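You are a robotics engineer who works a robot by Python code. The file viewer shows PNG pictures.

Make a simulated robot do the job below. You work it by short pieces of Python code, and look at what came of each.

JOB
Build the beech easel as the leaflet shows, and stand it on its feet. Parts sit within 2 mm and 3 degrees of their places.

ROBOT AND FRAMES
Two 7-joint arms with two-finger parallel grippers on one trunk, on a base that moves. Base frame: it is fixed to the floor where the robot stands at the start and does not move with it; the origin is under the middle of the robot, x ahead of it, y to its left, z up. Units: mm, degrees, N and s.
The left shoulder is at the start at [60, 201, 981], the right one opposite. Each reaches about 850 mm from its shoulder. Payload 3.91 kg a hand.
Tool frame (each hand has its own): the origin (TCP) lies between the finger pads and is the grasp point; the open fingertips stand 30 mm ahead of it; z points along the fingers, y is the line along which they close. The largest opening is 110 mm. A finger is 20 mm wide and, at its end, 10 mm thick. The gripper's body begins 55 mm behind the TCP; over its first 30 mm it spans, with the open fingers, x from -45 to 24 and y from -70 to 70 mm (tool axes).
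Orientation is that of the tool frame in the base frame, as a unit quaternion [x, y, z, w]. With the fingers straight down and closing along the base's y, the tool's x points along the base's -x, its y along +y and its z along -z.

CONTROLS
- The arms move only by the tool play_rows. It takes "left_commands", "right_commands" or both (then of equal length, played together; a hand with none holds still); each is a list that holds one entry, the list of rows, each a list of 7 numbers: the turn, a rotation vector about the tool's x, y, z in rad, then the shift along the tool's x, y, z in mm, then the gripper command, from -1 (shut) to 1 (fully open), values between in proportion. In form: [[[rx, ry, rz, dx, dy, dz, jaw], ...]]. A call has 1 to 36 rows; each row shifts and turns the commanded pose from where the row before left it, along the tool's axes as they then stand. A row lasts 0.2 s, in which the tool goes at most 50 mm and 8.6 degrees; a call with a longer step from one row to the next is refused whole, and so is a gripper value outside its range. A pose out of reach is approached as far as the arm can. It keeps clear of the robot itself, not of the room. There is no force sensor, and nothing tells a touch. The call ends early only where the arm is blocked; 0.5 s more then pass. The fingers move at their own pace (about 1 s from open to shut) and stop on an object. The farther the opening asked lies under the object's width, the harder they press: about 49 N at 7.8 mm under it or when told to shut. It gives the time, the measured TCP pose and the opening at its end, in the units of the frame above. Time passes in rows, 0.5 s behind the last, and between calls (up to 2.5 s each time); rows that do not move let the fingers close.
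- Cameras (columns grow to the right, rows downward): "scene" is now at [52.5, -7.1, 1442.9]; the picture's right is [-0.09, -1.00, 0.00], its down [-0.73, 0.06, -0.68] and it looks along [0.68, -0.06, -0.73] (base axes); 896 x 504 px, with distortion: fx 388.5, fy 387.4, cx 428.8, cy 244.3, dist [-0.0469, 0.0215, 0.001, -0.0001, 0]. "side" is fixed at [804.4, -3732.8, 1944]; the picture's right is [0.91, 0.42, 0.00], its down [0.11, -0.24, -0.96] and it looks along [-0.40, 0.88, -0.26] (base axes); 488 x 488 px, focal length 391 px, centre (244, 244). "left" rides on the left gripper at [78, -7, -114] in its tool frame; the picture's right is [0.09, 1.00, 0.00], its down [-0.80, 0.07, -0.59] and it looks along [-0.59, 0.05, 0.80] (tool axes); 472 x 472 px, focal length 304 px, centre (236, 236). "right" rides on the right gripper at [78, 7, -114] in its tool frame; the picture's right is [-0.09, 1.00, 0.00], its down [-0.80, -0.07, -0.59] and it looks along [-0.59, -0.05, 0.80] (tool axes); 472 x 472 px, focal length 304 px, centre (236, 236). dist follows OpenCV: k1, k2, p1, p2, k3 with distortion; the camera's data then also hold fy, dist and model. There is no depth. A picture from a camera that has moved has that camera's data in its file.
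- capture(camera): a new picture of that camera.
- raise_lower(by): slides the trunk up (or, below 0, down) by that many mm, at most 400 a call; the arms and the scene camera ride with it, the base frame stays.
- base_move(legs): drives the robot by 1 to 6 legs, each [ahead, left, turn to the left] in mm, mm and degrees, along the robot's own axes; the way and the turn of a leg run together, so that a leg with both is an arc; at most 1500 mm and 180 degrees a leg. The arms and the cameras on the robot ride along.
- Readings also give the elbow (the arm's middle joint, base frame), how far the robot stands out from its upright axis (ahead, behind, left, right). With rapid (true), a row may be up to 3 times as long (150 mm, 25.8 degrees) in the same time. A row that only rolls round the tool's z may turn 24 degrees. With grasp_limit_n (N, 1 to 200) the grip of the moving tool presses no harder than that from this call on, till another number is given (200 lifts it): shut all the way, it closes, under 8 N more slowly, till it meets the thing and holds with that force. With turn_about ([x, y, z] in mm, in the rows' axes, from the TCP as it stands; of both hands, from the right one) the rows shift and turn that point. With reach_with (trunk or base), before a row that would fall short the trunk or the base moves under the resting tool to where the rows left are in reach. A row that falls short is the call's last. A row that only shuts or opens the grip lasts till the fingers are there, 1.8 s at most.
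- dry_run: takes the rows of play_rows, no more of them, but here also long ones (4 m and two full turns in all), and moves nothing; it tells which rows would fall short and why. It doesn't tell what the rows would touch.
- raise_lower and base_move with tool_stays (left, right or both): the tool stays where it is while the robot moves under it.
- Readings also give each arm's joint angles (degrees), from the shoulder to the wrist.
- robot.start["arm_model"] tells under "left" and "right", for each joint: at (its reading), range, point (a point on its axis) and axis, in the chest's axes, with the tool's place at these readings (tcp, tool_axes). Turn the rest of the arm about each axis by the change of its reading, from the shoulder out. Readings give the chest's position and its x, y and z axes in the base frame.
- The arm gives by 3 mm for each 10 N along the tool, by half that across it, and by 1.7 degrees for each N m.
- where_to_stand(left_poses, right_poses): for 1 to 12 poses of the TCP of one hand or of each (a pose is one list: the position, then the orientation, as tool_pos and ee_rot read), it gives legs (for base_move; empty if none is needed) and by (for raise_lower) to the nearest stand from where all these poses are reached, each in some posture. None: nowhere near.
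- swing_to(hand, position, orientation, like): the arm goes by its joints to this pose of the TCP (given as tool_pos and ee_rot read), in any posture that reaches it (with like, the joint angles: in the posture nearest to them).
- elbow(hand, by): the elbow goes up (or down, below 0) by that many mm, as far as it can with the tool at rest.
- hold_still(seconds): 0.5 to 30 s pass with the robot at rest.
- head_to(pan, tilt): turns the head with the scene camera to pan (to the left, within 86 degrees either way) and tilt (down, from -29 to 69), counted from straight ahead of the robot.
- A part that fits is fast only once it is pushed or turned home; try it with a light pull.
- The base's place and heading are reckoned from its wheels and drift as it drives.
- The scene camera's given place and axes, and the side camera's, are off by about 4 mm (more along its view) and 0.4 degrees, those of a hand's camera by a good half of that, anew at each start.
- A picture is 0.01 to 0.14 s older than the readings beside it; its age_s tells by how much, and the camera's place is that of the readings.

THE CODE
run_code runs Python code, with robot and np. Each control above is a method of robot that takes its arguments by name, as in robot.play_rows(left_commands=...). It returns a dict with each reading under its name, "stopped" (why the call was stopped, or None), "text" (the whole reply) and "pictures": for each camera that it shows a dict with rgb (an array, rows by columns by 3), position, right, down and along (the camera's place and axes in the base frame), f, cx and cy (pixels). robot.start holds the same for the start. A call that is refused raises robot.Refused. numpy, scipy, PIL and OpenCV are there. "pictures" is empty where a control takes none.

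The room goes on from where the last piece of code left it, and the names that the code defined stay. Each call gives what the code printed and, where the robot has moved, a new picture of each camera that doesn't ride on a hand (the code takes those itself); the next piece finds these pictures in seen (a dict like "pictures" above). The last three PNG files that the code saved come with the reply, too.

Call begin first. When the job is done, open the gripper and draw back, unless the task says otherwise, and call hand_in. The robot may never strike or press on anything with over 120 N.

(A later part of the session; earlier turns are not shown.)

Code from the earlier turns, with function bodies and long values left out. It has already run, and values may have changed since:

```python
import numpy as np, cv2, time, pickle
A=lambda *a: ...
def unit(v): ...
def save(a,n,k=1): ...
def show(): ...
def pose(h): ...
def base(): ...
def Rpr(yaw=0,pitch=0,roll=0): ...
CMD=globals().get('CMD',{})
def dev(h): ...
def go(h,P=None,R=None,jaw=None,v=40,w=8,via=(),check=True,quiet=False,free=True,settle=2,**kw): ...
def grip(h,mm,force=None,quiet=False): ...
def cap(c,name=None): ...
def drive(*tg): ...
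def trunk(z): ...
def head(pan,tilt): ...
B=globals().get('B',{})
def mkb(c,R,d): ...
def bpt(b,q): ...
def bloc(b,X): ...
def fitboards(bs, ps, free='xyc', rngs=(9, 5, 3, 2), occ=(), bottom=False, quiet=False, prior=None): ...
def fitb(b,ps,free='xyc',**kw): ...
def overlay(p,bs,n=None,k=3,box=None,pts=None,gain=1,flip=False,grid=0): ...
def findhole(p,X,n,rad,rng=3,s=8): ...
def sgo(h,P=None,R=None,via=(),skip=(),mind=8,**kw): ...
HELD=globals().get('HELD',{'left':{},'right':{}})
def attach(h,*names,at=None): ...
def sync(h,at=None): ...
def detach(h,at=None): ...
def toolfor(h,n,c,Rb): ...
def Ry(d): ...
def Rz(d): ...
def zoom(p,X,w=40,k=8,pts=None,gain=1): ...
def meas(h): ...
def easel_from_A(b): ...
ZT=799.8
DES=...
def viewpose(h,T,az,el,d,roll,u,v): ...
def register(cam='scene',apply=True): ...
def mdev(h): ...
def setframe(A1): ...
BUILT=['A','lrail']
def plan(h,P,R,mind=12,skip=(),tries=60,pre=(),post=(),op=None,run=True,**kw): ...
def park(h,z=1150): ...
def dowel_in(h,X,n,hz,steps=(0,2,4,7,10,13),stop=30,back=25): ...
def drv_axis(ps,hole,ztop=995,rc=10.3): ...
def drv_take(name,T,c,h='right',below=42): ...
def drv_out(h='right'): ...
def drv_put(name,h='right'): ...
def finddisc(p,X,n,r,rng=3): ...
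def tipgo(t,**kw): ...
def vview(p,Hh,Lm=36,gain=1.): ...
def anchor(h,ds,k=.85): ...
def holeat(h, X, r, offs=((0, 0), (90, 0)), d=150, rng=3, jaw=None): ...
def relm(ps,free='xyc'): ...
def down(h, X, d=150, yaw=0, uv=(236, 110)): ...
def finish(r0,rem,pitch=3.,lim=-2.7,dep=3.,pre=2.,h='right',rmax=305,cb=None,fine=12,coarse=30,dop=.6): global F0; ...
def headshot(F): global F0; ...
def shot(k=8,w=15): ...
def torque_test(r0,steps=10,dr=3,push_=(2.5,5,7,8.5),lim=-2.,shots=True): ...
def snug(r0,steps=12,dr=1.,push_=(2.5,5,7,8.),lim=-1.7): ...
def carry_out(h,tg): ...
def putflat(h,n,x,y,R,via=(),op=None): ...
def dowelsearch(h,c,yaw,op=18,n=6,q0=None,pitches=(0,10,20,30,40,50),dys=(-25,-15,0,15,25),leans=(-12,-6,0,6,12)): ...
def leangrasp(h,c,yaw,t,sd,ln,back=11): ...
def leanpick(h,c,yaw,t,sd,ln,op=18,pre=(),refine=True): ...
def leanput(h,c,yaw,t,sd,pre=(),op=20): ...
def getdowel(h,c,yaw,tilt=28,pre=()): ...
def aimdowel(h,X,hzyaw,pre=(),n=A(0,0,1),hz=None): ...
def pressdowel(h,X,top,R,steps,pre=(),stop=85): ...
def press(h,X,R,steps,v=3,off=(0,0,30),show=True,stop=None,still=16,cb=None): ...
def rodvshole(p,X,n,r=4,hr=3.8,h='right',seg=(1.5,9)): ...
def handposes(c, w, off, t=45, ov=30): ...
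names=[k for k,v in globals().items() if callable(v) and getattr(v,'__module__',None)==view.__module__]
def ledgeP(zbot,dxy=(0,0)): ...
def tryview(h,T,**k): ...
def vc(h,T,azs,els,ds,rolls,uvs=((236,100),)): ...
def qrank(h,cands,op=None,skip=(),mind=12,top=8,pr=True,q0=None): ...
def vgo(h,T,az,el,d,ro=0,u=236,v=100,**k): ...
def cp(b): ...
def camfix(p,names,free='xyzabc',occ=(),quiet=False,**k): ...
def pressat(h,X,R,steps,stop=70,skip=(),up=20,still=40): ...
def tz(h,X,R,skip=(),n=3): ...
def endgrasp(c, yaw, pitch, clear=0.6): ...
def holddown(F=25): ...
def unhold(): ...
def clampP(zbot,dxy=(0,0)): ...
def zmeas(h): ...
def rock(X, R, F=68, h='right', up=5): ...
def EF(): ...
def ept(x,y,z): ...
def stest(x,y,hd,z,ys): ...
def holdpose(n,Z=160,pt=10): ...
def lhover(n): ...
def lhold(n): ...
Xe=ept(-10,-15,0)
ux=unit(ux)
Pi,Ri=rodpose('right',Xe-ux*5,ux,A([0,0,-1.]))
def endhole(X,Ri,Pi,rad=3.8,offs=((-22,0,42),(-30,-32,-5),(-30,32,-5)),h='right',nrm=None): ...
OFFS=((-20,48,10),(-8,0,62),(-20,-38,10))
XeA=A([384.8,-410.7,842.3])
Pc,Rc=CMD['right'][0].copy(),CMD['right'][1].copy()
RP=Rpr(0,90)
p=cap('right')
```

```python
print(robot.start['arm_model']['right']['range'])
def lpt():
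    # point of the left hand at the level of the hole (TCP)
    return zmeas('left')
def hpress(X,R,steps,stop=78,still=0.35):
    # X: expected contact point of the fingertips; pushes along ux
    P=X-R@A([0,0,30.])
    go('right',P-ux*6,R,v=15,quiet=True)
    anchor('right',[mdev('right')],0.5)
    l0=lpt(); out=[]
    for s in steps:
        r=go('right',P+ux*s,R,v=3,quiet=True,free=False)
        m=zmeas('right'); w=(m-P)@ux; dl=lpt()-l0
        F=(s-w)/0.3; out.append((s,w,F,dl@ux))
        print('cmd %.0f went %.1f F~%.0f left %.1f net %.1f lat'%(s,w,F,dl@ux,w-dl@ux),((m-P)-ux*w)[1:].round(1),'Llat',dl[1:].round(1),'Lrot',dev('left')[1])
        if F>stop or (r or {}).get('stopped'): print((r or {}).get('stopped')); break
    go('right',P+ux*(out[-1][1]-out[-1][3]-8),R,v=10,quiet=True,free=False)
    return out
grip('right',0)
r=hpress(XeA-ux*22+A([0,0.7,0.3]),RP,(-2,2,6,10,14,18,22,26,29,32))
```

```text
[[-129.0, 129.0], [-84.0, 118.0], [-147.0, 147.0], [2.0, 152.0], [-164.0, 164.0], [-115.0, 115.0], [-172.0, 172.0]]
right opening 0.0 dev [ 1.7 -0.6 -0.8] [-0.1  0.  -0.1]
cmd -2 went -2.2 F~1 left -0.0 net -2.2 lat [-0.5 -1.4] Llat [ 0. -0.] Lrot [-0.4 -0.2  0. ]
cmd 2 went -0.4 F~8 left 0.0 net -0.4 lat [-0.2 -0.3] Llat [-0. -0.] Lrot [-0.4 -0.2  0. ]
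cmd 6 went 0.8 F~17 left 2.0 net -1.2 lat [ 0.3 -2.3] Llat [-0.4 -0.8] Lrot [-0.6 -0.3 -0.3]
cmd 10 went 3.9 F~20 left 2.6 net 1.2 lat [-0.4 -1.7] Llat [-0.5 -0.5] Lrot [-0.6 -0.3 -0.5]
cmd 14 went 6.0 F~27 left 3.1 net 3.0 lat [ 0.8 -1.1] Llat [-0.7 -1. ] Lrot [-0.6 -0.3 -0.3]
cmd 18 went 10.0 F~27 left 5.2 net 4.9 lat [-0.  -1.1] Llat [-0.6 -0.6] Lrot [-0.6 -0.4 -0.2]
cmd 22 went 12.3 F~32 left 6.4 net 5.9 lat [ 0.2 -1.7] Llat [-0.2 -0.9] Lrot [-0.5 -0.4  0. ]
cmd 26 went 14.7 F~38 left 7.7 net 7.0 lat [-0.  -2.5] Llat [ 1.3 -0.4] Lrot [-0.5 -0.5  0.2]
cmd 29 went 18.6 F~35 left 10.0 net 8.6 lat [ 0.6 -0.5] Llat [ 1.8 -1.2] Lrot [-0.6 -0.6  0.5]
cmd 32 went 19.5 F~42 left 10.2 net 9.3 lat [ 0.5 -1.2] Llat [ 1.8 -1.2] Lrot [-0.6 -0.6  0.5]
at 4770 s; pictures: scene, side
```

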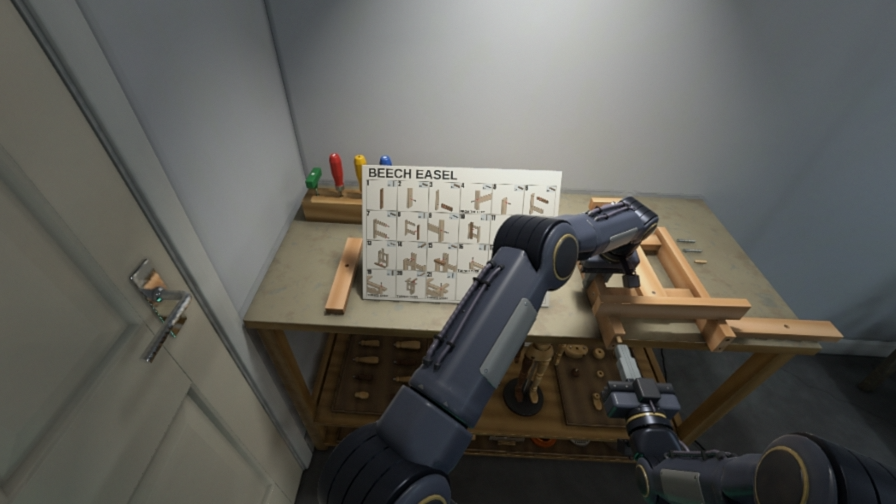

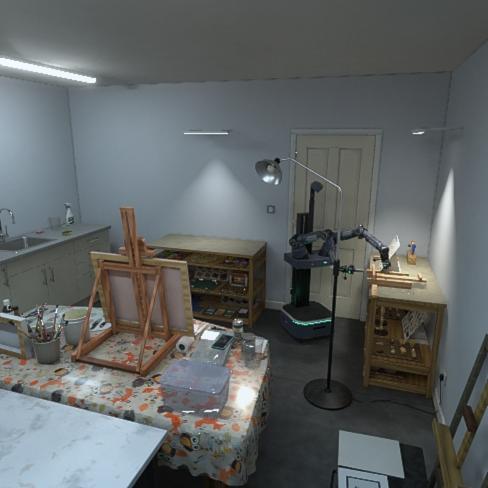

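```python
print(dev('left'))
r=hpress(XeA-ux*11+A([0,0.7,0.3]),RP,(-2,2,10,18,22,25,28,31,34,37),stop=62)
print(dev('left'))
```

```text
(array([1.1, 1.3, 0.3]), array([-0.3, -0.5,  0.7]))
cmd -2 went -1.6 F~-1 left -0.1 net -1.6 lat [ 0.9 -1.1] Llat [ 0. -0.] Lrot [-0.3 -0.5  0.7]
cmd 2 went 0.1 F~6 left -0.1 net 0.1 lat [ 0.7 -1.2] Llat [0. 0.] Lrot [-0.3 -0.5  0.7]
cmd 10 went 2.6 F~25 left 3.3 net -0.6 lat [ 0.8 -0.9] Llat [-2.  -0.6] Lrot [-0.4 -0.7  0.4]
cmd 18 went 7.2 F~36 left 7.7 net -0.5 lat [ 0.1 -1.7] Llat [-0.5 -0.3] Lrot [-0.5 -1.   0.7]
cmd 22 went 10.0 F~40 left 10.0 net 0.1 lat [ 1.5 -2.1] Llat [ 0.5 -0.2] Lrot [-0.5 -1.1  0.8]
cmd 25 went 11.0 F~47 left 10.0 net 1.0 lat [ 0.7 -1.7] Llat [-0.1  0.3] Lrot [-0.7 -1.2  1. ]
cmd 28 went 13.8 F~47 left 11.4 net 2.4 lat [ 0.8 -1.1] Llat [0.6 0.1] Lrot [-0.6 -1.6  1.2]
cmd 31 went 15.6 F~51 left 12.4 net 3.2 lat [ 1.4 -2.3] Llat [ 2.2 -0.1] Lrot [-0.5 -1.6  1.3]
cmd 34 went 18.3 F~52 left 14.3 net 4.0 lat [ 0.2 -1.2] Llat [ 2.4 -0.6] Lrot [-0.4 -1.8  1.5]
cmd 37 went 20.2 F~56 left 15.3 net 5.0 lat [ 1.  -2.3] Llat [ 2.7 -0.7] Lrot [-0.6 -1.9  1.6]
(array([3. , 1.1, 0.7]), array([-0.4, -1.5,  1.3]))
at 4781 s; pictures: scene, side
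```

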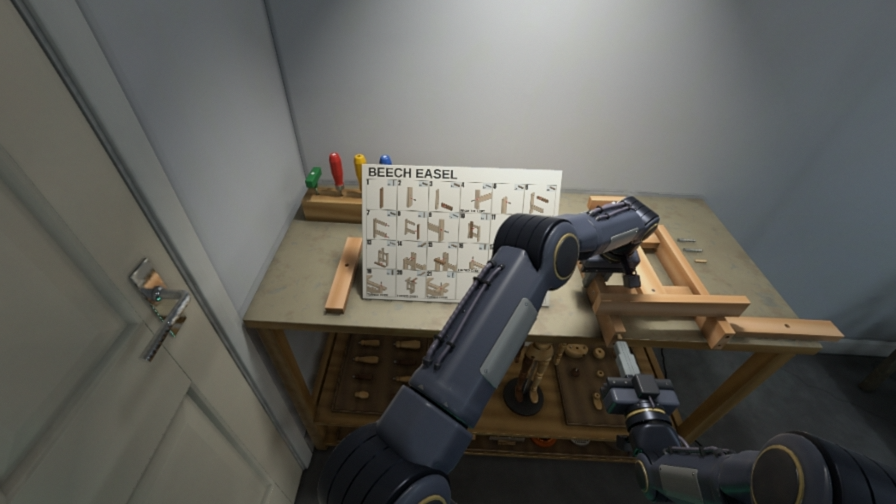

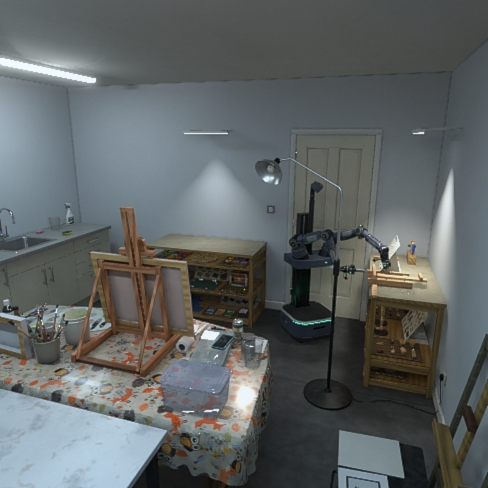

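```python
go('right',XeA-ux*85,RP,v=20,quiet=True)
grip('right',50)
def framefit(ps,names=('A','ledge','lrail','B','mast'),free='xyc',**k):
    r=fitboards([cp(B[n]) for n in names],ps,free=free,**k); return r
p1=cap('right')
P,R=viewpose('right',XeA,48,10,200,0,236,120)
plan('right',P,R,op=50); p2=cap('right')
r=framefit([p1,p2],free='xyzc',rngs=(14,9,5,3,2)); 
bA=r[names.index('A')] if False else r[0]
setframe(bA); print(EF())
Xe=ept(-10,-15,0)
overlay(p2,[B[n] for n in BUILT],'o.png',k=2)
u2=EF()[1][:,2]
save(zoom(p2,Xe,w=40,k=10,pts=[Xe-u2*d+A([0,0,s]) for d in (0,5,10,15) for s in (-4,4)]),'z.png')
```

```text
right opening 50.0 dev [-0.1 -1.1 -0.6] [-0.1 -0.2 -0.1]
plan right try 0 {'dw': (26, 'hand')}
fit xyzc [5.9  2.54 1.31 1.98] n 490 inl 0.8 c [ 560.5 -408.3  829. ] d [339.4  56.   20. ] ax [0.999 0.034 0.001]
(array([ 390.979, -423.979,  828.863]), array([[ 0.034,  0.001,  0.999],
       [-0.999,  0.001,  0.034],
       [-0.001, -1.   ,  0.001]]))
at 4786 s; pictures: scene, side, o.png, z.png
```

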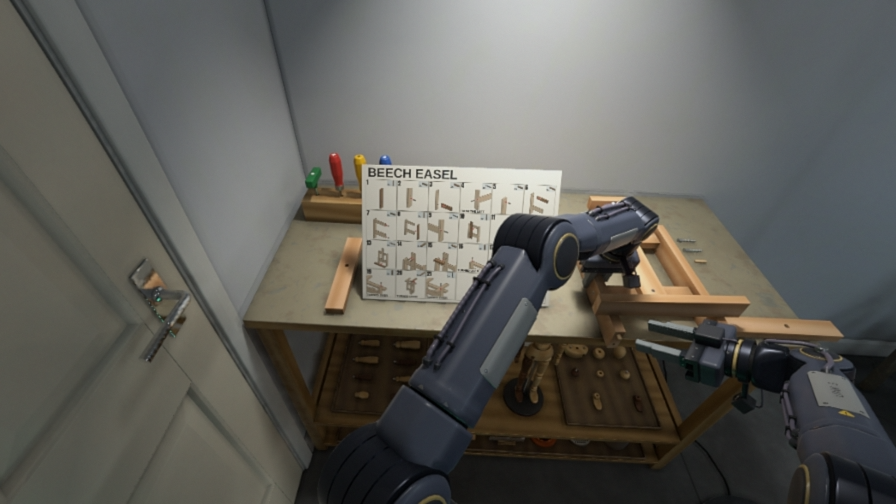

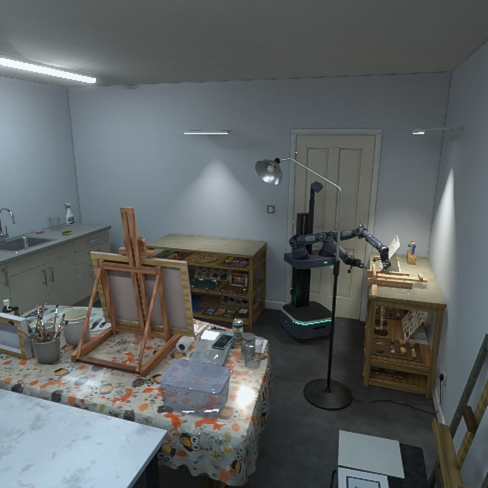

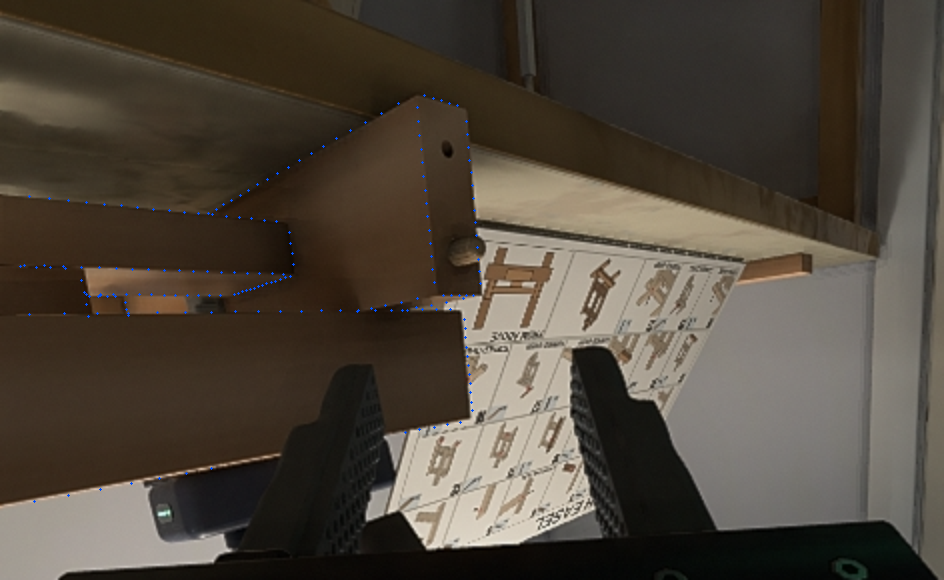

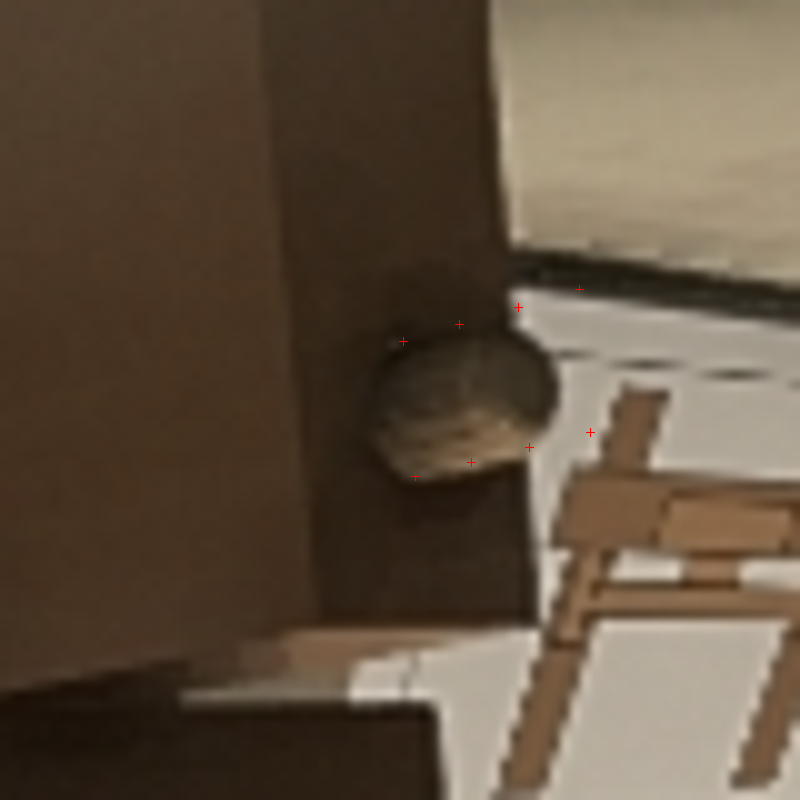

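```python
b=cp(B['A']); b['c'][2]=827.7; setframe(b)
def upd_ux():
    global ux,RP
    u=EF()[1][:,2].copy(); u[2]=0; ux=unit(u); RP=Rpr(np.degrees(np.arctan2(ux[1],ux[0])),90)
grip('left',34)
pl=cap('left'); r=fitboards([cp(B[k]) for k in BUILT],[pl],free='xyc'); overlay(pl,r,'o.png',k=2)
print(easel_from_A(r[0])[0],EF()[0])
def holdpose(n,Z=151.5,pt=10):
    o,R=EF(); X=ept(-10 if n=='A' else 209.3,-15,Z)
    yw=np.degrees(np.arctan2(R[1,2],R[0,2]))
    return X,Rpr(yw,pt)
XL,RL=holdpose('A'); print(XL,CMD['left'][0])
go('left',XL,RL,v=5,free=False); grip('left',0); 
plan('right',ept(-10,-15,-85),RP,op=50); grip('right',0)
p=cap('right'); r=framefit([p]); setframe(r[0]); upd_ux(); print(EF()[0],ux)
```

```text
left opening 33.7 dev [-0.3  0.7  0.4] [-0.1 -0.2 -0.1]
fit xyc [-0.26 -1.07 -0.6 ] n 54 inl 0.83 c [ 560.3 -409.3  827.7] d [339.4  56.   20. ] ax [1.    0.023 0.001]
[ 390.566 -423.267  827.553] [ 390.979 -423.979  827.553]
[ 542.047 -408.921  842.685] [ 544.416 -410.65   843.033]
left at [ 541.3 -409.2  843.6] err [-0.8 -0.3  0.9] rot [-0.2 -0.1 -0.2] open 33.7 elb [ 309. -182. 1135.] 
left opening 19.6 dev [-0.7 -0.5  1.2] [-0.4 -0.1 -0.4]
plan right try 0 {'dw': (23, 'hand')}
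right opening 0.0 dev [-0.7  1.  -0.1] [0.1 0.2 0. ]
fit xyc [-6.07  1.75  0.6 ] n 308 inl 0.68 c [ 554.5 -406.5  827.7] d [339.4  56.   20. ] ax [0.999 0.044 0.001]
[ 385.08  -423.999  827.553] [0.999 0.044 0.   ]
at 4793 s; pictures: scene, side, o.png
```

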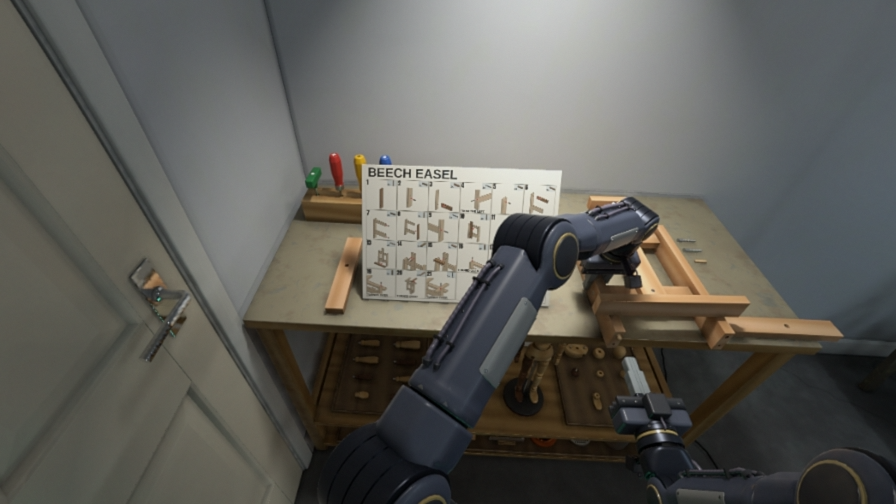

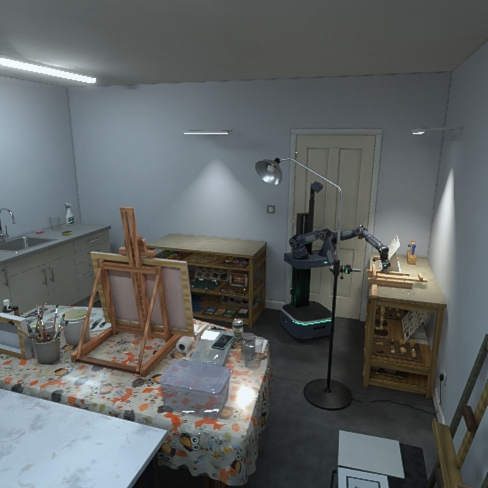

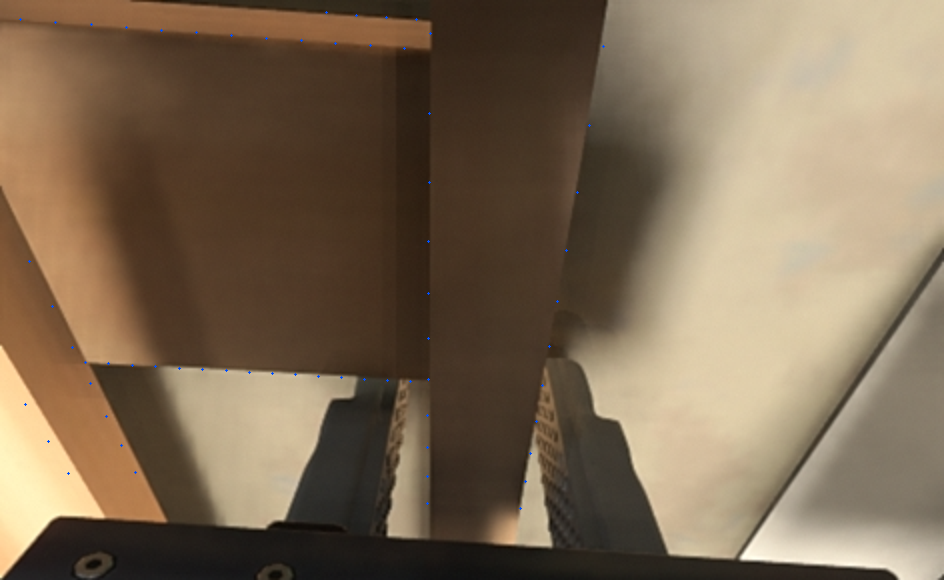

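```python
def placeframe(o,yaw):
    R=Rz(yaw)@A([[0,0,1],[-1,0,0],[0,-1,0.]])
    b={'c':o+R@DES['A']['c'],'R':R@DES['A']['R'],'d':B['A']['d']}
    setframe(b); upd_ux()
placeframe(A([390.7,-423.6,827.6]),1.6); print(EF(),ux)
def htouch(X,R,n=3,d=4):
    P=X-R@A([0,0,30.]); out=[]
    go('right',P-ux*16,R,v=15,quiet=True)
    for i in range(n):
        go('right',P-ux*4,R,v=10,quiet=True); l0=lpt()
        go('right',P+ux*d,R,v=4,quiet=True,free=False)
        out.append((zmeas('right')-P)@ux-(lpt()-l0)@ux)
    go('right',P-ux*16,R,v=15,quiet=True)
    print(np.round(out,2),round(np.mean(out),2)); return np.mean(out)
go('right',ept(-10,14,-55),RP,v=15,quiet=True)
a=htouch(ept(-10,14,0),RP)
go('right',ept(-10,14,-58),RP,v=15,quiet=True)
b_=htouch(ept(-10,-15,-10),RP)
print('proud',10+a-b_)
```

```text
(array([ 390.4  , -423.608,  827.6  ]), array([[ 0.028,  0.   ,  1.   ],
       [-1.   ,  0.   ,  0.028],
       [-0.   , -1.   ,  0.   ]])) [1.    0.028 0.   ]
[-0.98  0.69 -0.  ] -0.1
[0.96 0.74 1.48] 1.06
proud 8.839811557207822
at 4809 s; pictures: scene, side
```

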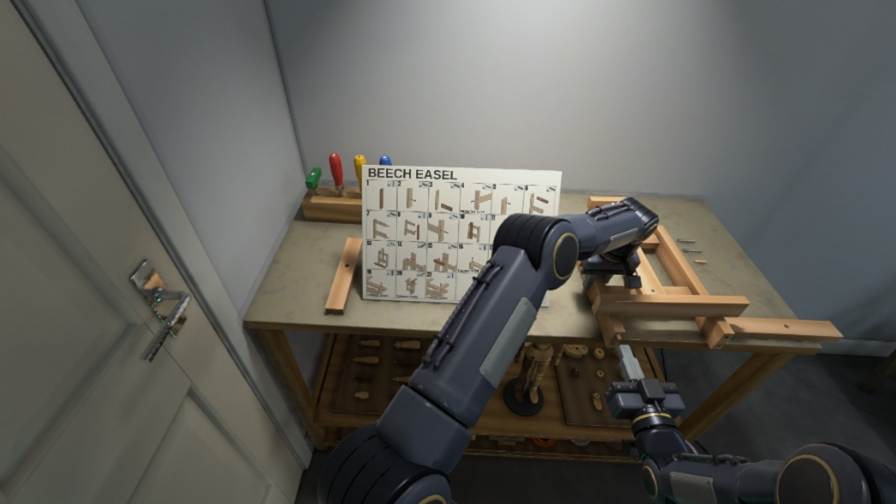

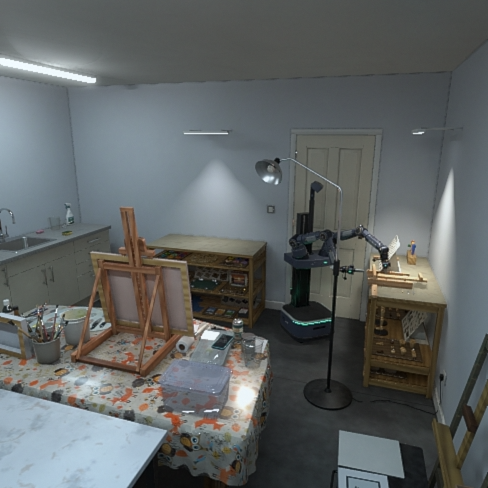

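```python
r=hpress(ept(-10,-15,-9.5),RP,(-2,3,12,20,26,30,34,37),stop=64)
go('right',ept(-10,-15,-56),RP,v=15,quiet=True)
print(dev('left'))
b_=htouch(ept(-10,-15,-9),RP,n=4,d=5)
go('right',ept(-10,14,-58),RP,v=15,quiet=True)
a=htouch(ept(-10,14,0),RP,n=4,d=5)
print('proud',9+a-b_)
```

```text
cmd -2 went -1.3 F~-2 left -0.1 net -1.2 lat [ 0.1 -0.7] Llat [0. 0.] Lrot [-0.4 -0.1 -0.2]
cmd 3 went -0.4 F~11 left -0.1 net -0.3 lat [-0.5 -0.1] Llat [ 0. -0.] Lrot [-0.4 -0.1 -0.2]
cmd 12 went 4.4 F~25 left 3.7 net 0.7 lat [1.5 0.2] Llat [ 0.4 -0.4] Lrot [-0.5 -0.5 -0.3]
cmd 20 went 9.2 F~36 left 8.3 net 1.0 lat [1.1 0.1] Llat [ 2. -0.] Lrot [-0.6 -0.7  0.1]
cmd 26 went 12.3 F~46 left 11.9 net 0.4 lat [ 1.  -0.1] Llat [ 2.7 -0. ] Lrot [-0.6 -1.3  0.3]
cmd 30 went 14.1 F~53 left 13.8 net 0.3 lat [0.2 0.8] Llat [ 3.6 -0.5] Lrot [-0.6 -1.5  0.7]
cmd 34 went 16.3 F~59 left 15.0 net 1.4 lat [ 1.7 -0.1] Llat [ 4.3 -0.4] Lrot [-0.5 -1.7  0.9]
cmd 37 went 20.5 F~55 left 16.6 net 3.9 lat [0.5 0.8] Llat [ 5.9 -0.7] Lrot [-0.5 -1.9  1.3]
(array([1.4, 0.7, 0.9]), array([-0.4, -1.4,  0.8]))
[3.99 4.42 4.15 3.59] 4.04
[4.81 4.39 4.52 4.27] 4.5
proud 9.460543834814295
at 4839 s; pictures: scene, side
```

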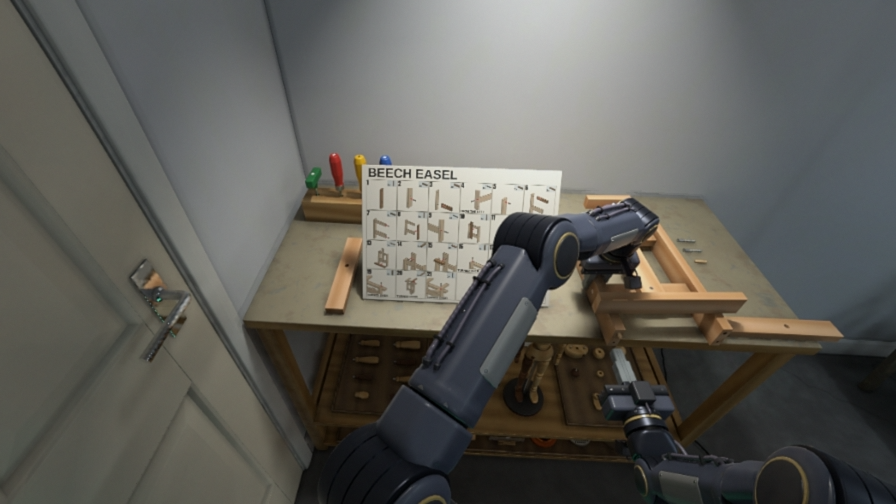

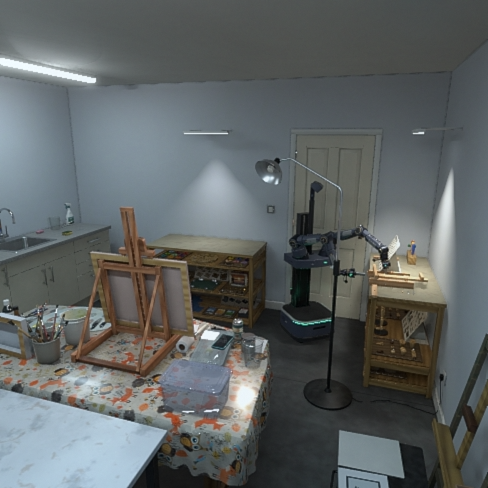

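```python
go('right',ept(-10,0,-110),RP,v=25,quiet=True)
B.pop('dw',None)
def lfit(free='xyc',rngs=(14,9,5,3,2)):
    pl=cap('left'); ps=cap('scene')
    r=fitboards([cp(B[k]) for k in BUILT],[pl,ps],free=free,rngs=rngs); setframe(r[0]); upd_ux()
    overlay(ps,r,'o.png',k=3,box=(560,170,860,380)); print('origin',EF()[0],'yaw',round(np.degrees(np.arctan2(ux[1],ux[0])),2))
placeframe(A([395,-425.5,827.6]),3.2)
lfit()
def lsquare(n,ox=383.0,oy=-420.0):
    # drag the frame (held by the left hand) to origin (ox,oy), yaw 0
    o,R=EF(); yw=np.degrees(np.arctan2(ux[1],ux[0]))
    Pm=zmeas('left'); Pc,Rc=CMD['left'][0],CMD['left'][1]
    d=Pm-o; tgt=A([ox,oy,o[2]])+Rz(-yw)@d; tgt[2]=Pc[2]
    Rm=pose('left')[1]; y0=np.degrees(np.arctan2(-Rm[1,0],-Rm[0,0]))
    go('left',tgt+A([-1.2,0,0]),Rpr(y0-yw-1.0*np.sign(yw),10),v=3,w=0.8,free=False)
    go('left',tgt,Rpr(y0-yw,10),v=3,w=0.8,free=False)
    placeframe(A([ox,oy,827.6]),0); lfit()
lsquare('A')
```

```text
fit xyc [ 0.83 -0.88 -0.28] n 398 inl 0.9 c [ 564.7 -406.9  827.6] d [339.4  56.   20. ] ax [0.999 0.051 0.   ]
origin [ 395.44  -425.558  827.6  ] yaw 2.92
left at [ 530.6 -410.1  843.6] err [0.5 0.2 0.9] rot [-0.3 -0.7  1.4] open 19.6 elb [ 305. -175. 1152.] 
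left at [ 530.6 -410.1  843.6] err [-0.6  0.2  0.9] rot [-0.3 -0.6  0.4] open 19.6 elb [ 304. -176. 1146.] 
fit xyc [-0.55  0.68  0.58] n 385 inl 0.93 c [ 552.2 -409.3  827.6] d [339.4  56.   20. ] ax [1.   0.01 0.  ]
origin [ 382.264 -421.051  827.6  ] yaw 0.58
at 4842 s; pictures: scene, side, o.png
```

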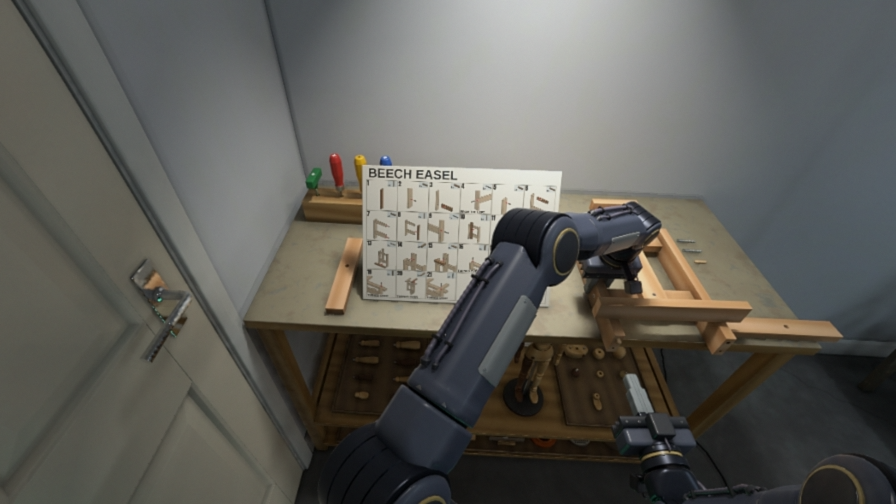

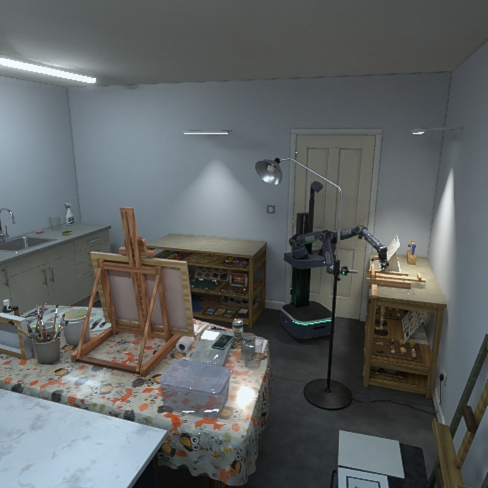

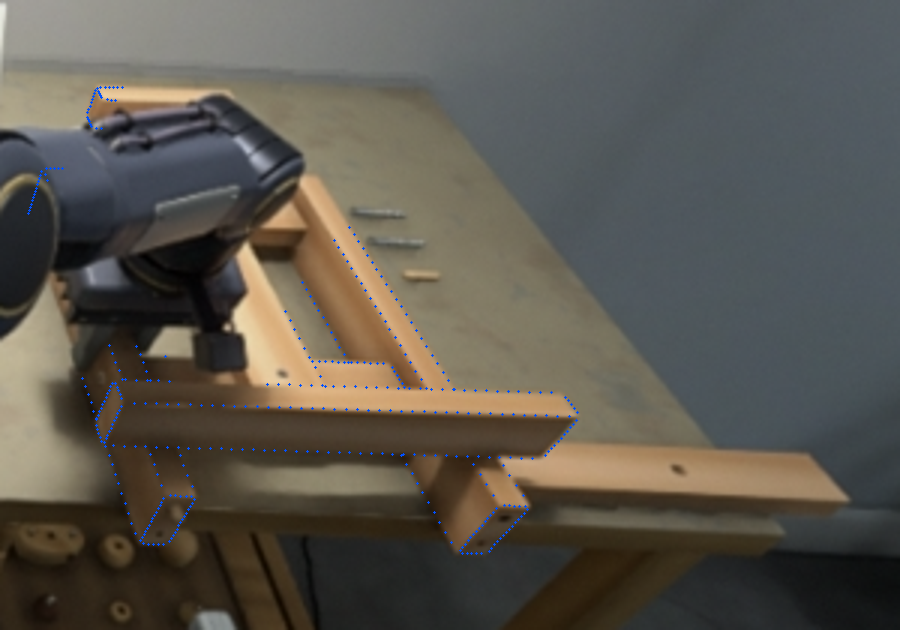

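```python
def lrelease():
    grip('left',42)
    Pc,Rc=CMD['left'][0].copy(),CMD['left'][1].copy()
    go('left',Pc-Rc[:,2]*50,Rc,v=15,quiet=True)
    go('left',Pc-Rc[:,2]*50+A([-20,0,110]),Rc,v=30,quiet=True)
def go_work(x=70,y=-450):
    trunk(1132)
    drive((-80,min(-300,base()[0][1]),-10),(x,y,0))
    head(0,52); register(); print(base())
lrelease()
trunk_=base()[2]
park('left'); 
plan('right',A([150,-480,1000]),Rpr(0,45))
park('right'); show()
go_work(50,-450)
```

```text
left opening 41.6 dev [-1.  -0.4  1.3] [-0.3  0.   0.1]
plan left try 0 {}
left home None [-11.6, -9.2, 10.6, 92.7, -20.5, 94.2, 18.4]
plan right try 0 {}
plan right try 0 {}
right home None [-15.2, -9.5, 7.2, 93.0, -21.1, 94.4, 18.6]
left [ 230.68  -201.411 1200.1  ] z [ 0.104 -0.136 -0.985] x [-0.603  0.779 -0.171] open 41.6 q [-11.6, -9.2, 10.6, 92.8, -20.5, 94.1, 18.4]
right [-130.172 -480.569 1201.1  ] z [ 0.102 -0.135 -0.986] x [-0.605  0.778 -0.169] open 0.0 q [-15.2, -9.5, 7.2, 93.0, -21.1, 94.4, 18.6]
base (array([  51.7, -452.3]), np.float64(-0.12), 1130.4)
register n 263 shift [-0.82  7.32  0.58] med res 0.22
register n 263 shift [ 0.02 -0.03  0.  ] med res 0.21
(array([  50.8, -445. ]), np.float64(0.46), 1130.4)
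at 4872 s; pictures: scene, side
```

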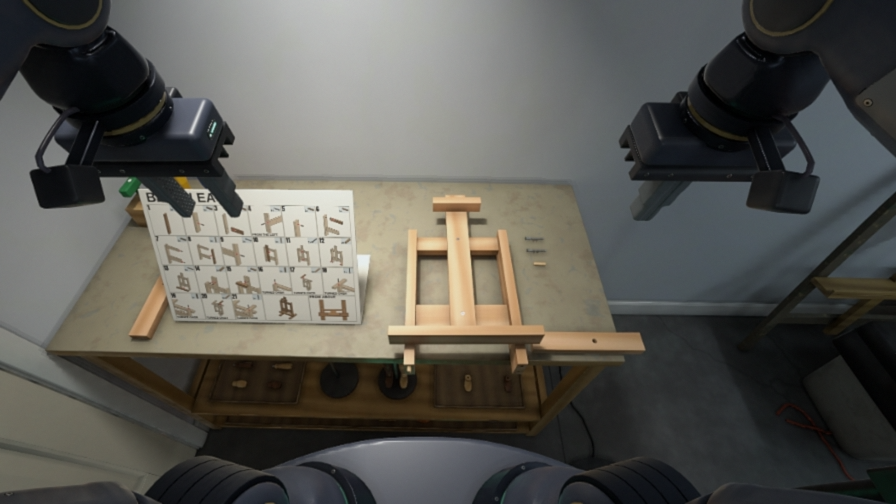

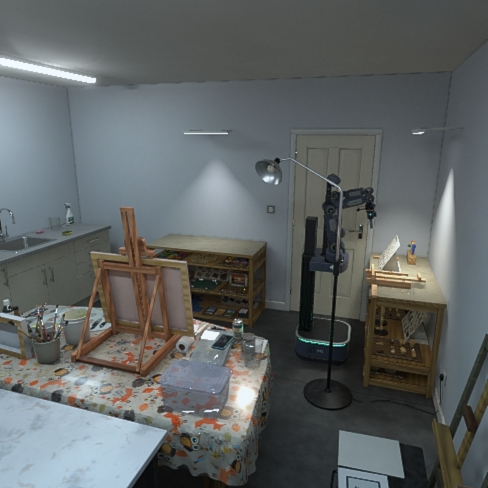

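```python
def pickfoot(n,yaw):
    # hand straight down, tool +x toward the countersink; board local +x is toward the dowel hole
    Rf=Rpr(yaw,0); b=B[n]
    X=bpt(b,[15,0,0]); grip('right',58,quiet=True)
    plan('right',A([X[0],X[1],ZT+125]),Rf,op=58)
    anchor('right',[mdev('right')],0.7)
    p=cap('right'); b=fitb(cp(b),[p],free='xyc'); 
    r=findhole(p,bpt(b,[-15,0,10]),A([0,0,1.]),3.9,rng=5); lc=bloc(b,r[0]); print('csk',lc)
    b['c']=b['c']+b['R'][:,0]*(lc[0]+15)
    B[n]=b; overlay(p,[b],'o.png',k=2,pts=[r[0]])
    ax=b['R'][:,0]; yaw=np.degrees(np.arctan2(ax[1],ax[0])); Rf=Rpr(yaw,0)
    X=bpt(b,[15,0,0]); Pf=A([X[0],X[1],ZT+33])
    sgo('right',Pf+A([0,0,6]),Rf,v=20,mind=5,skip=('table',n),quiet=True)
    go('right',Pf,Rf,v=5)
    grip('right',0,force=200); attach('right',n)
    go('right',Pf+A([0,0,15]),Rf,v=8,quiet=True)
    go('right',Pf+A([-20,0,200]),Rf,v=30,quiet=True)
    print(HELD['right'])
print(B['f1'])
pickfoot('f1',90)
sync('right'); p=cap('right'); overlay(p,[B['f1']],'o2.png',k=2,pts=[bpt(B['f1'],[-15,0,10])])
```

```text
{'c': array([ 449.55 , -786.524,  809.8  ]), 'R': array([[ 0.004, -1.   ,  0.   ],
       [ 1.   ,  0.004, -0.   ],
       [ 0.   ,  0.   ,  1.   ]]), 'd': array([237.637,  40.049,  20.   ])}
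plan right try 0 {}
fit xyc [-1.05  0.93 -0.11] n 76 inl 1.0 c [ 448.5 -785.6  809.8] d [237.6  40.   20. ] ax [0.006 1.    0.   ]
csk [-13.375   0.01    9.999]
right at [ 448.6 -768.5  834.6] err [0.  0.4 1.8] rot [ 0.2  0.1 -0.2] open 57.6 elb [ 349. -777. 1333.] 
right opening 39.6 dev [ 0.  -0.8  0. ] [-0.  -0.  -0.1]
{'f1': {'c': array([15.21 , -0.091, 23.446]), 'R': array([[-1.   ,  0.001, -0.   ],
       [ 0.001,  1.   ,  0.   ],
       [ 0.   ,  0.   , -1.   ]]), 'd': array([237.637,  40.049,  20.   ])}}
at 4884 s; pictures: scene, side, o.png, o2.png
```

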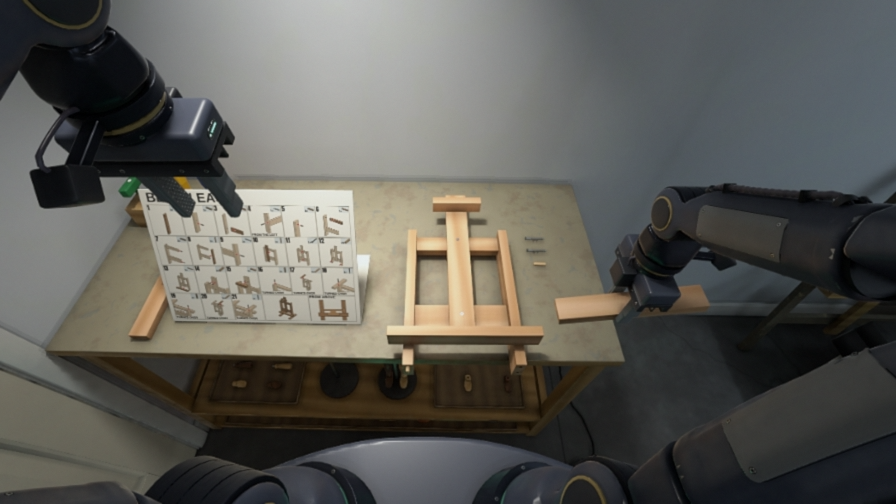

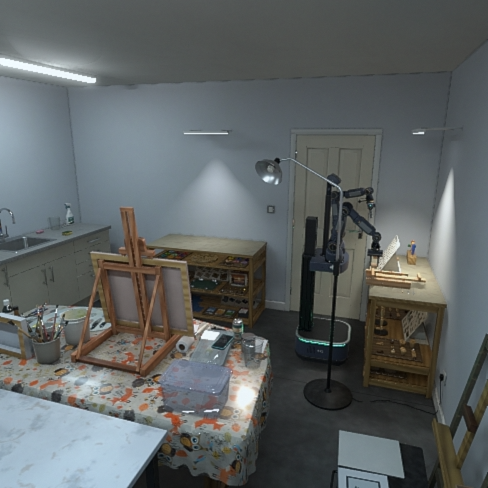

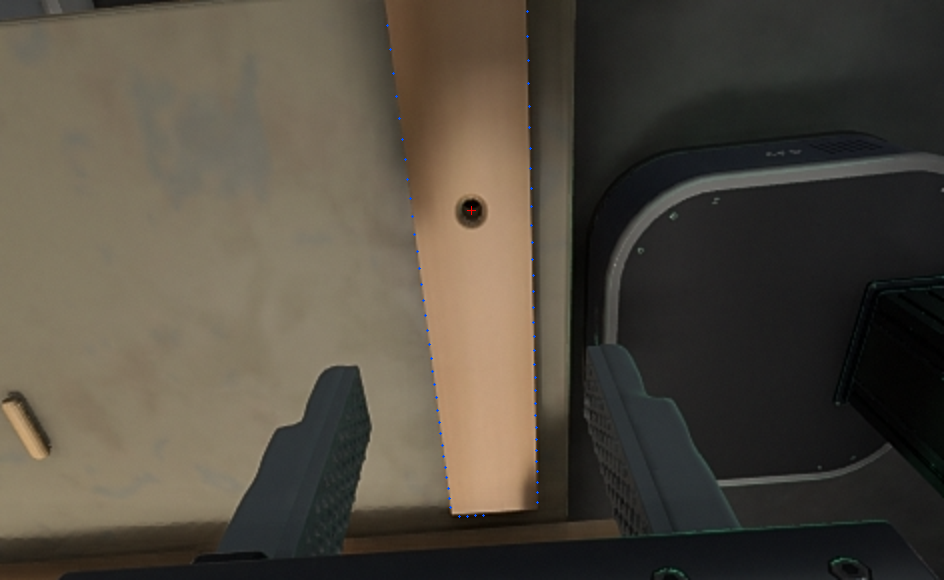

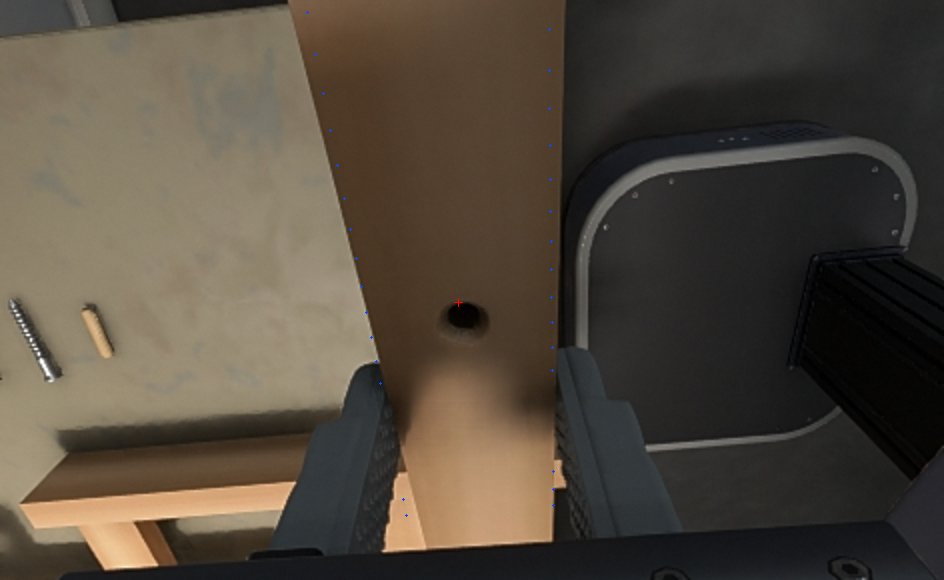

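```python
ps=cap('scene'); pr=cap('right')
r=fitboards([cp(B[k]) for k in BUILT],[ps],free='xyc'); print(easel_from_A(r[0])[0],EF()[0])
Pc,Rc=CMD['right'][0],CMD['right'][1]
best=None
for t in (6,8,10,12):
    b=cp(B['f1']); Rt=Rc@Ry(t)@Rc.T; pv=Pc+Rc@A([0,0,22.])
    b['c']=pv+Rt@(b['c']-pv); b['R']=Rt@b['R']
    bb=fitb(b,[pr,ps],free='xyzabc',rngs=(12,6,3,2))
    print(t,Rc.T@(bb['c']-Pc),Rc.T@bb['R'][:,0])
overlay(pr,[bb],'o.png',k=2); overlay(ps,[bb]+r,'o2.png',k=3,box=(370,170,740,400))
```

```text
fit xyc [-0.64  1.81 -0.21] n 660 inl 0.95 c [ 551.5 -407.5  827.6] d [339.4  56.   20. ] ax [1.    0.006 0.   ]
[ 381.577 -418.612  827.6  ] [ 382.264 -421.051  827.6  ]
fit xyzabc [-0.81 -1.19 -0.96 -6.24 -1.55  0.36] n 110 inl 0.95 c [ 427.5 -785.4 1010.3] d [237.6  40.   20. ] ax [ 0.004  0.977 -0.213]
6 [16.471  0.708 22.812] [-0.977  0.003  0.212]
fit xyzabc [-0.81 -1.19 -1.49 -4.24 -1.56  0.39] n 111 inl 0.95 c [ 427.5 -785.4 1010.3] d [237.6  40.   20. ] ax [ 0.004  0.977 -0.213]
8 [16.456  0.707 22.808] [-0.977  0.003  0.212]
fit xyzabc [-0.81 -1.2  -2.03 -2.23 -1.55  0.41] n 111 inl 0.95 c [ 427.5 -785.4 1010.3] d [237.6  40.   20. ] ax [ 0.003  0.977 -0.213]
10 [16.437  0.71  22.812] [-0.977  0.003  0.212]
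fit xyzabc [-0.82 -1.27 -2.55 -0.19 -1.5   0.44] n 112 inl 0.96 c [ 427.5 -785.4 1010.3] d [237.6  40.   20. ] ax [ 0.003  0.977 -0.212]
12 [16.448  0.718 22.801] [-0.977  0.003  0.212]
at 4884 s; pictures: o.png, o2.png
```

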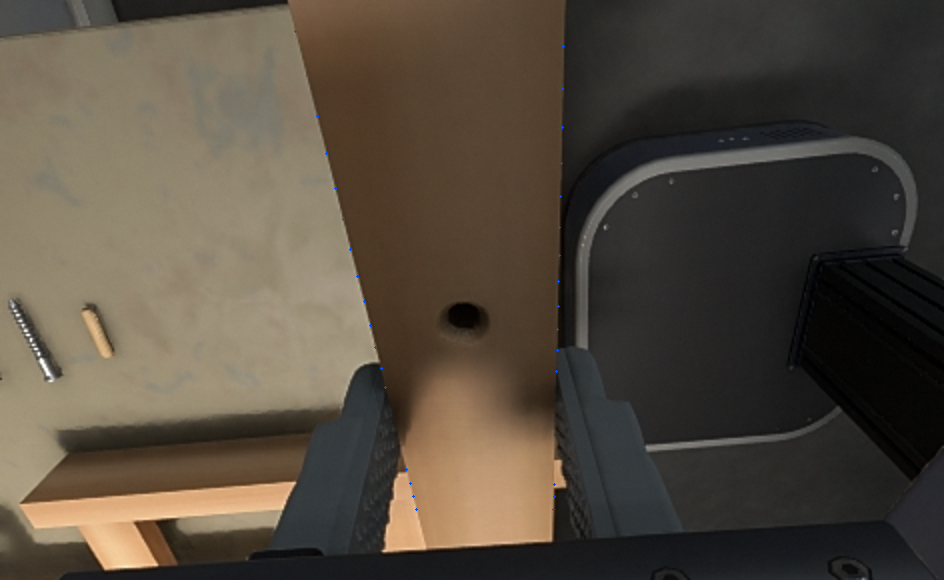

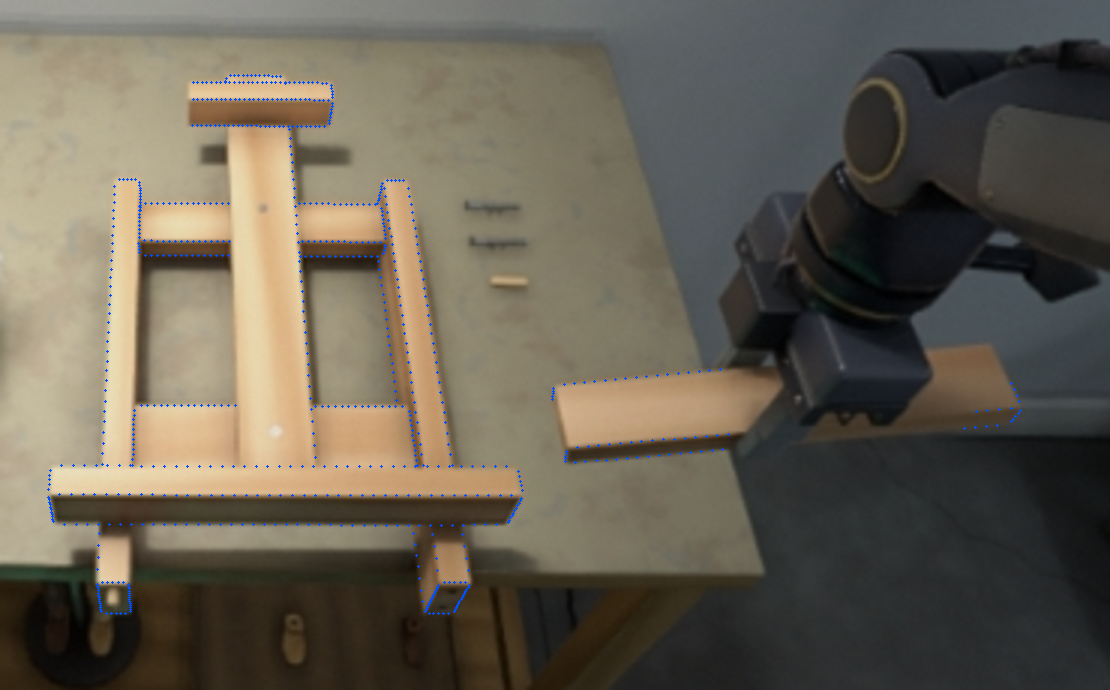

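```python
setframe(r[0]); upd_ux()
HELD['right']['f1']['c']=Rc.T@(bb['c']-Pc); HELD['right']['f1']['R']=Rc.T@bb['R']
Rb=A([[0,-1,0],[1,0,0],[0,0,1.]])
P,R=toolfor('right','f1',A([505,-783,ZT+10]),Rb); print(P,R[:,2])
R=Rpr(90,0)@Ry(-12.3); P=A([505,-783,ZT+10])-R@HELD['right']['f1']['c']; print(P,R[:,2],R@HELD['right']['f1']['R'][:,0])
plan('right',P+A([0,0,60]),R,v=30,w=6)
anchor('right',[mdev('right')],0.7)
sgo('right',P+A([0,0,5]),R,v=15,mind=1,skip=('table',),quiet=True)
go('right',P+A([0,0,0]),R,v=2,free=False)
grip('right',58); detach('right')
B['f1']['c']=A([505,-783,ZT+10]); B['f1']['R']=Rb
go('right',P+A([0,0,60]),R,v=20,quiet=True)
pickfoot('f1',90)
sync('right'); p=cap('right'); overlay(p,[B['f1']],'o2.png',k=2,pts=[bpt(B['f1'],[-15,0,10])])
```

```text
[ 506.454 -771.749  835.534] [-0.026  0.212 -0.977]
[ 505.718 -771.787  835.582] [ 0.     0.213 -0.977] [-0.003  1.     0.002]
plan right try 0 {'B': (27, 'held'), 'ledge': (17, 'held')}
right at [ 507.2 -772.2  837.1] err [ 1.5 -0.4  1.5] rot [-0.1  0.2  0. ] open 39.6 elb [ 344. -825. 1306.] 
right opening 57.5 dev [ 1.2 -0.7  1.7] [-0.1  0.2  0. ]
plan right try 0 {}
fit xyc [-0.44 -1.45 -0.55] n 75 inl 1.0 c [ 504.6 -784.5  809.8] d [237.6  40.   20. ] ax [0.01 1.   0.  ]
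csk [-13.002   0.269  10.   ]
right at [ 505.8 -768.4  839.1] err [ 1.1 -0.9  0.3] rot [0.2 0.1 0.5] open 57.5 elb [ 365. -767. 1324.] DEVIATES
right at [ 505.4 -768.4  834.7] err [ 0.7 -1.   1.9] rot [0.2 0.1 0.5] open 57.5 elb [ 365. -768. 1321.] DEVIATES
right opening 39.6 dev [ 0.3 -1.2  2.2] [ 0.2 -0.   0.2]
{'f1': {'c': array([15.,  0., 23.]), 'R': array([[-1., -0.,  0.],
       [ 0.,  1., -0.],
       [ 0.,  0., -1.]]), 'd': array([237.637,  40.049,  20.   ])}}
at 4900 s; pictures: scene, side, o.png, o2.png
```

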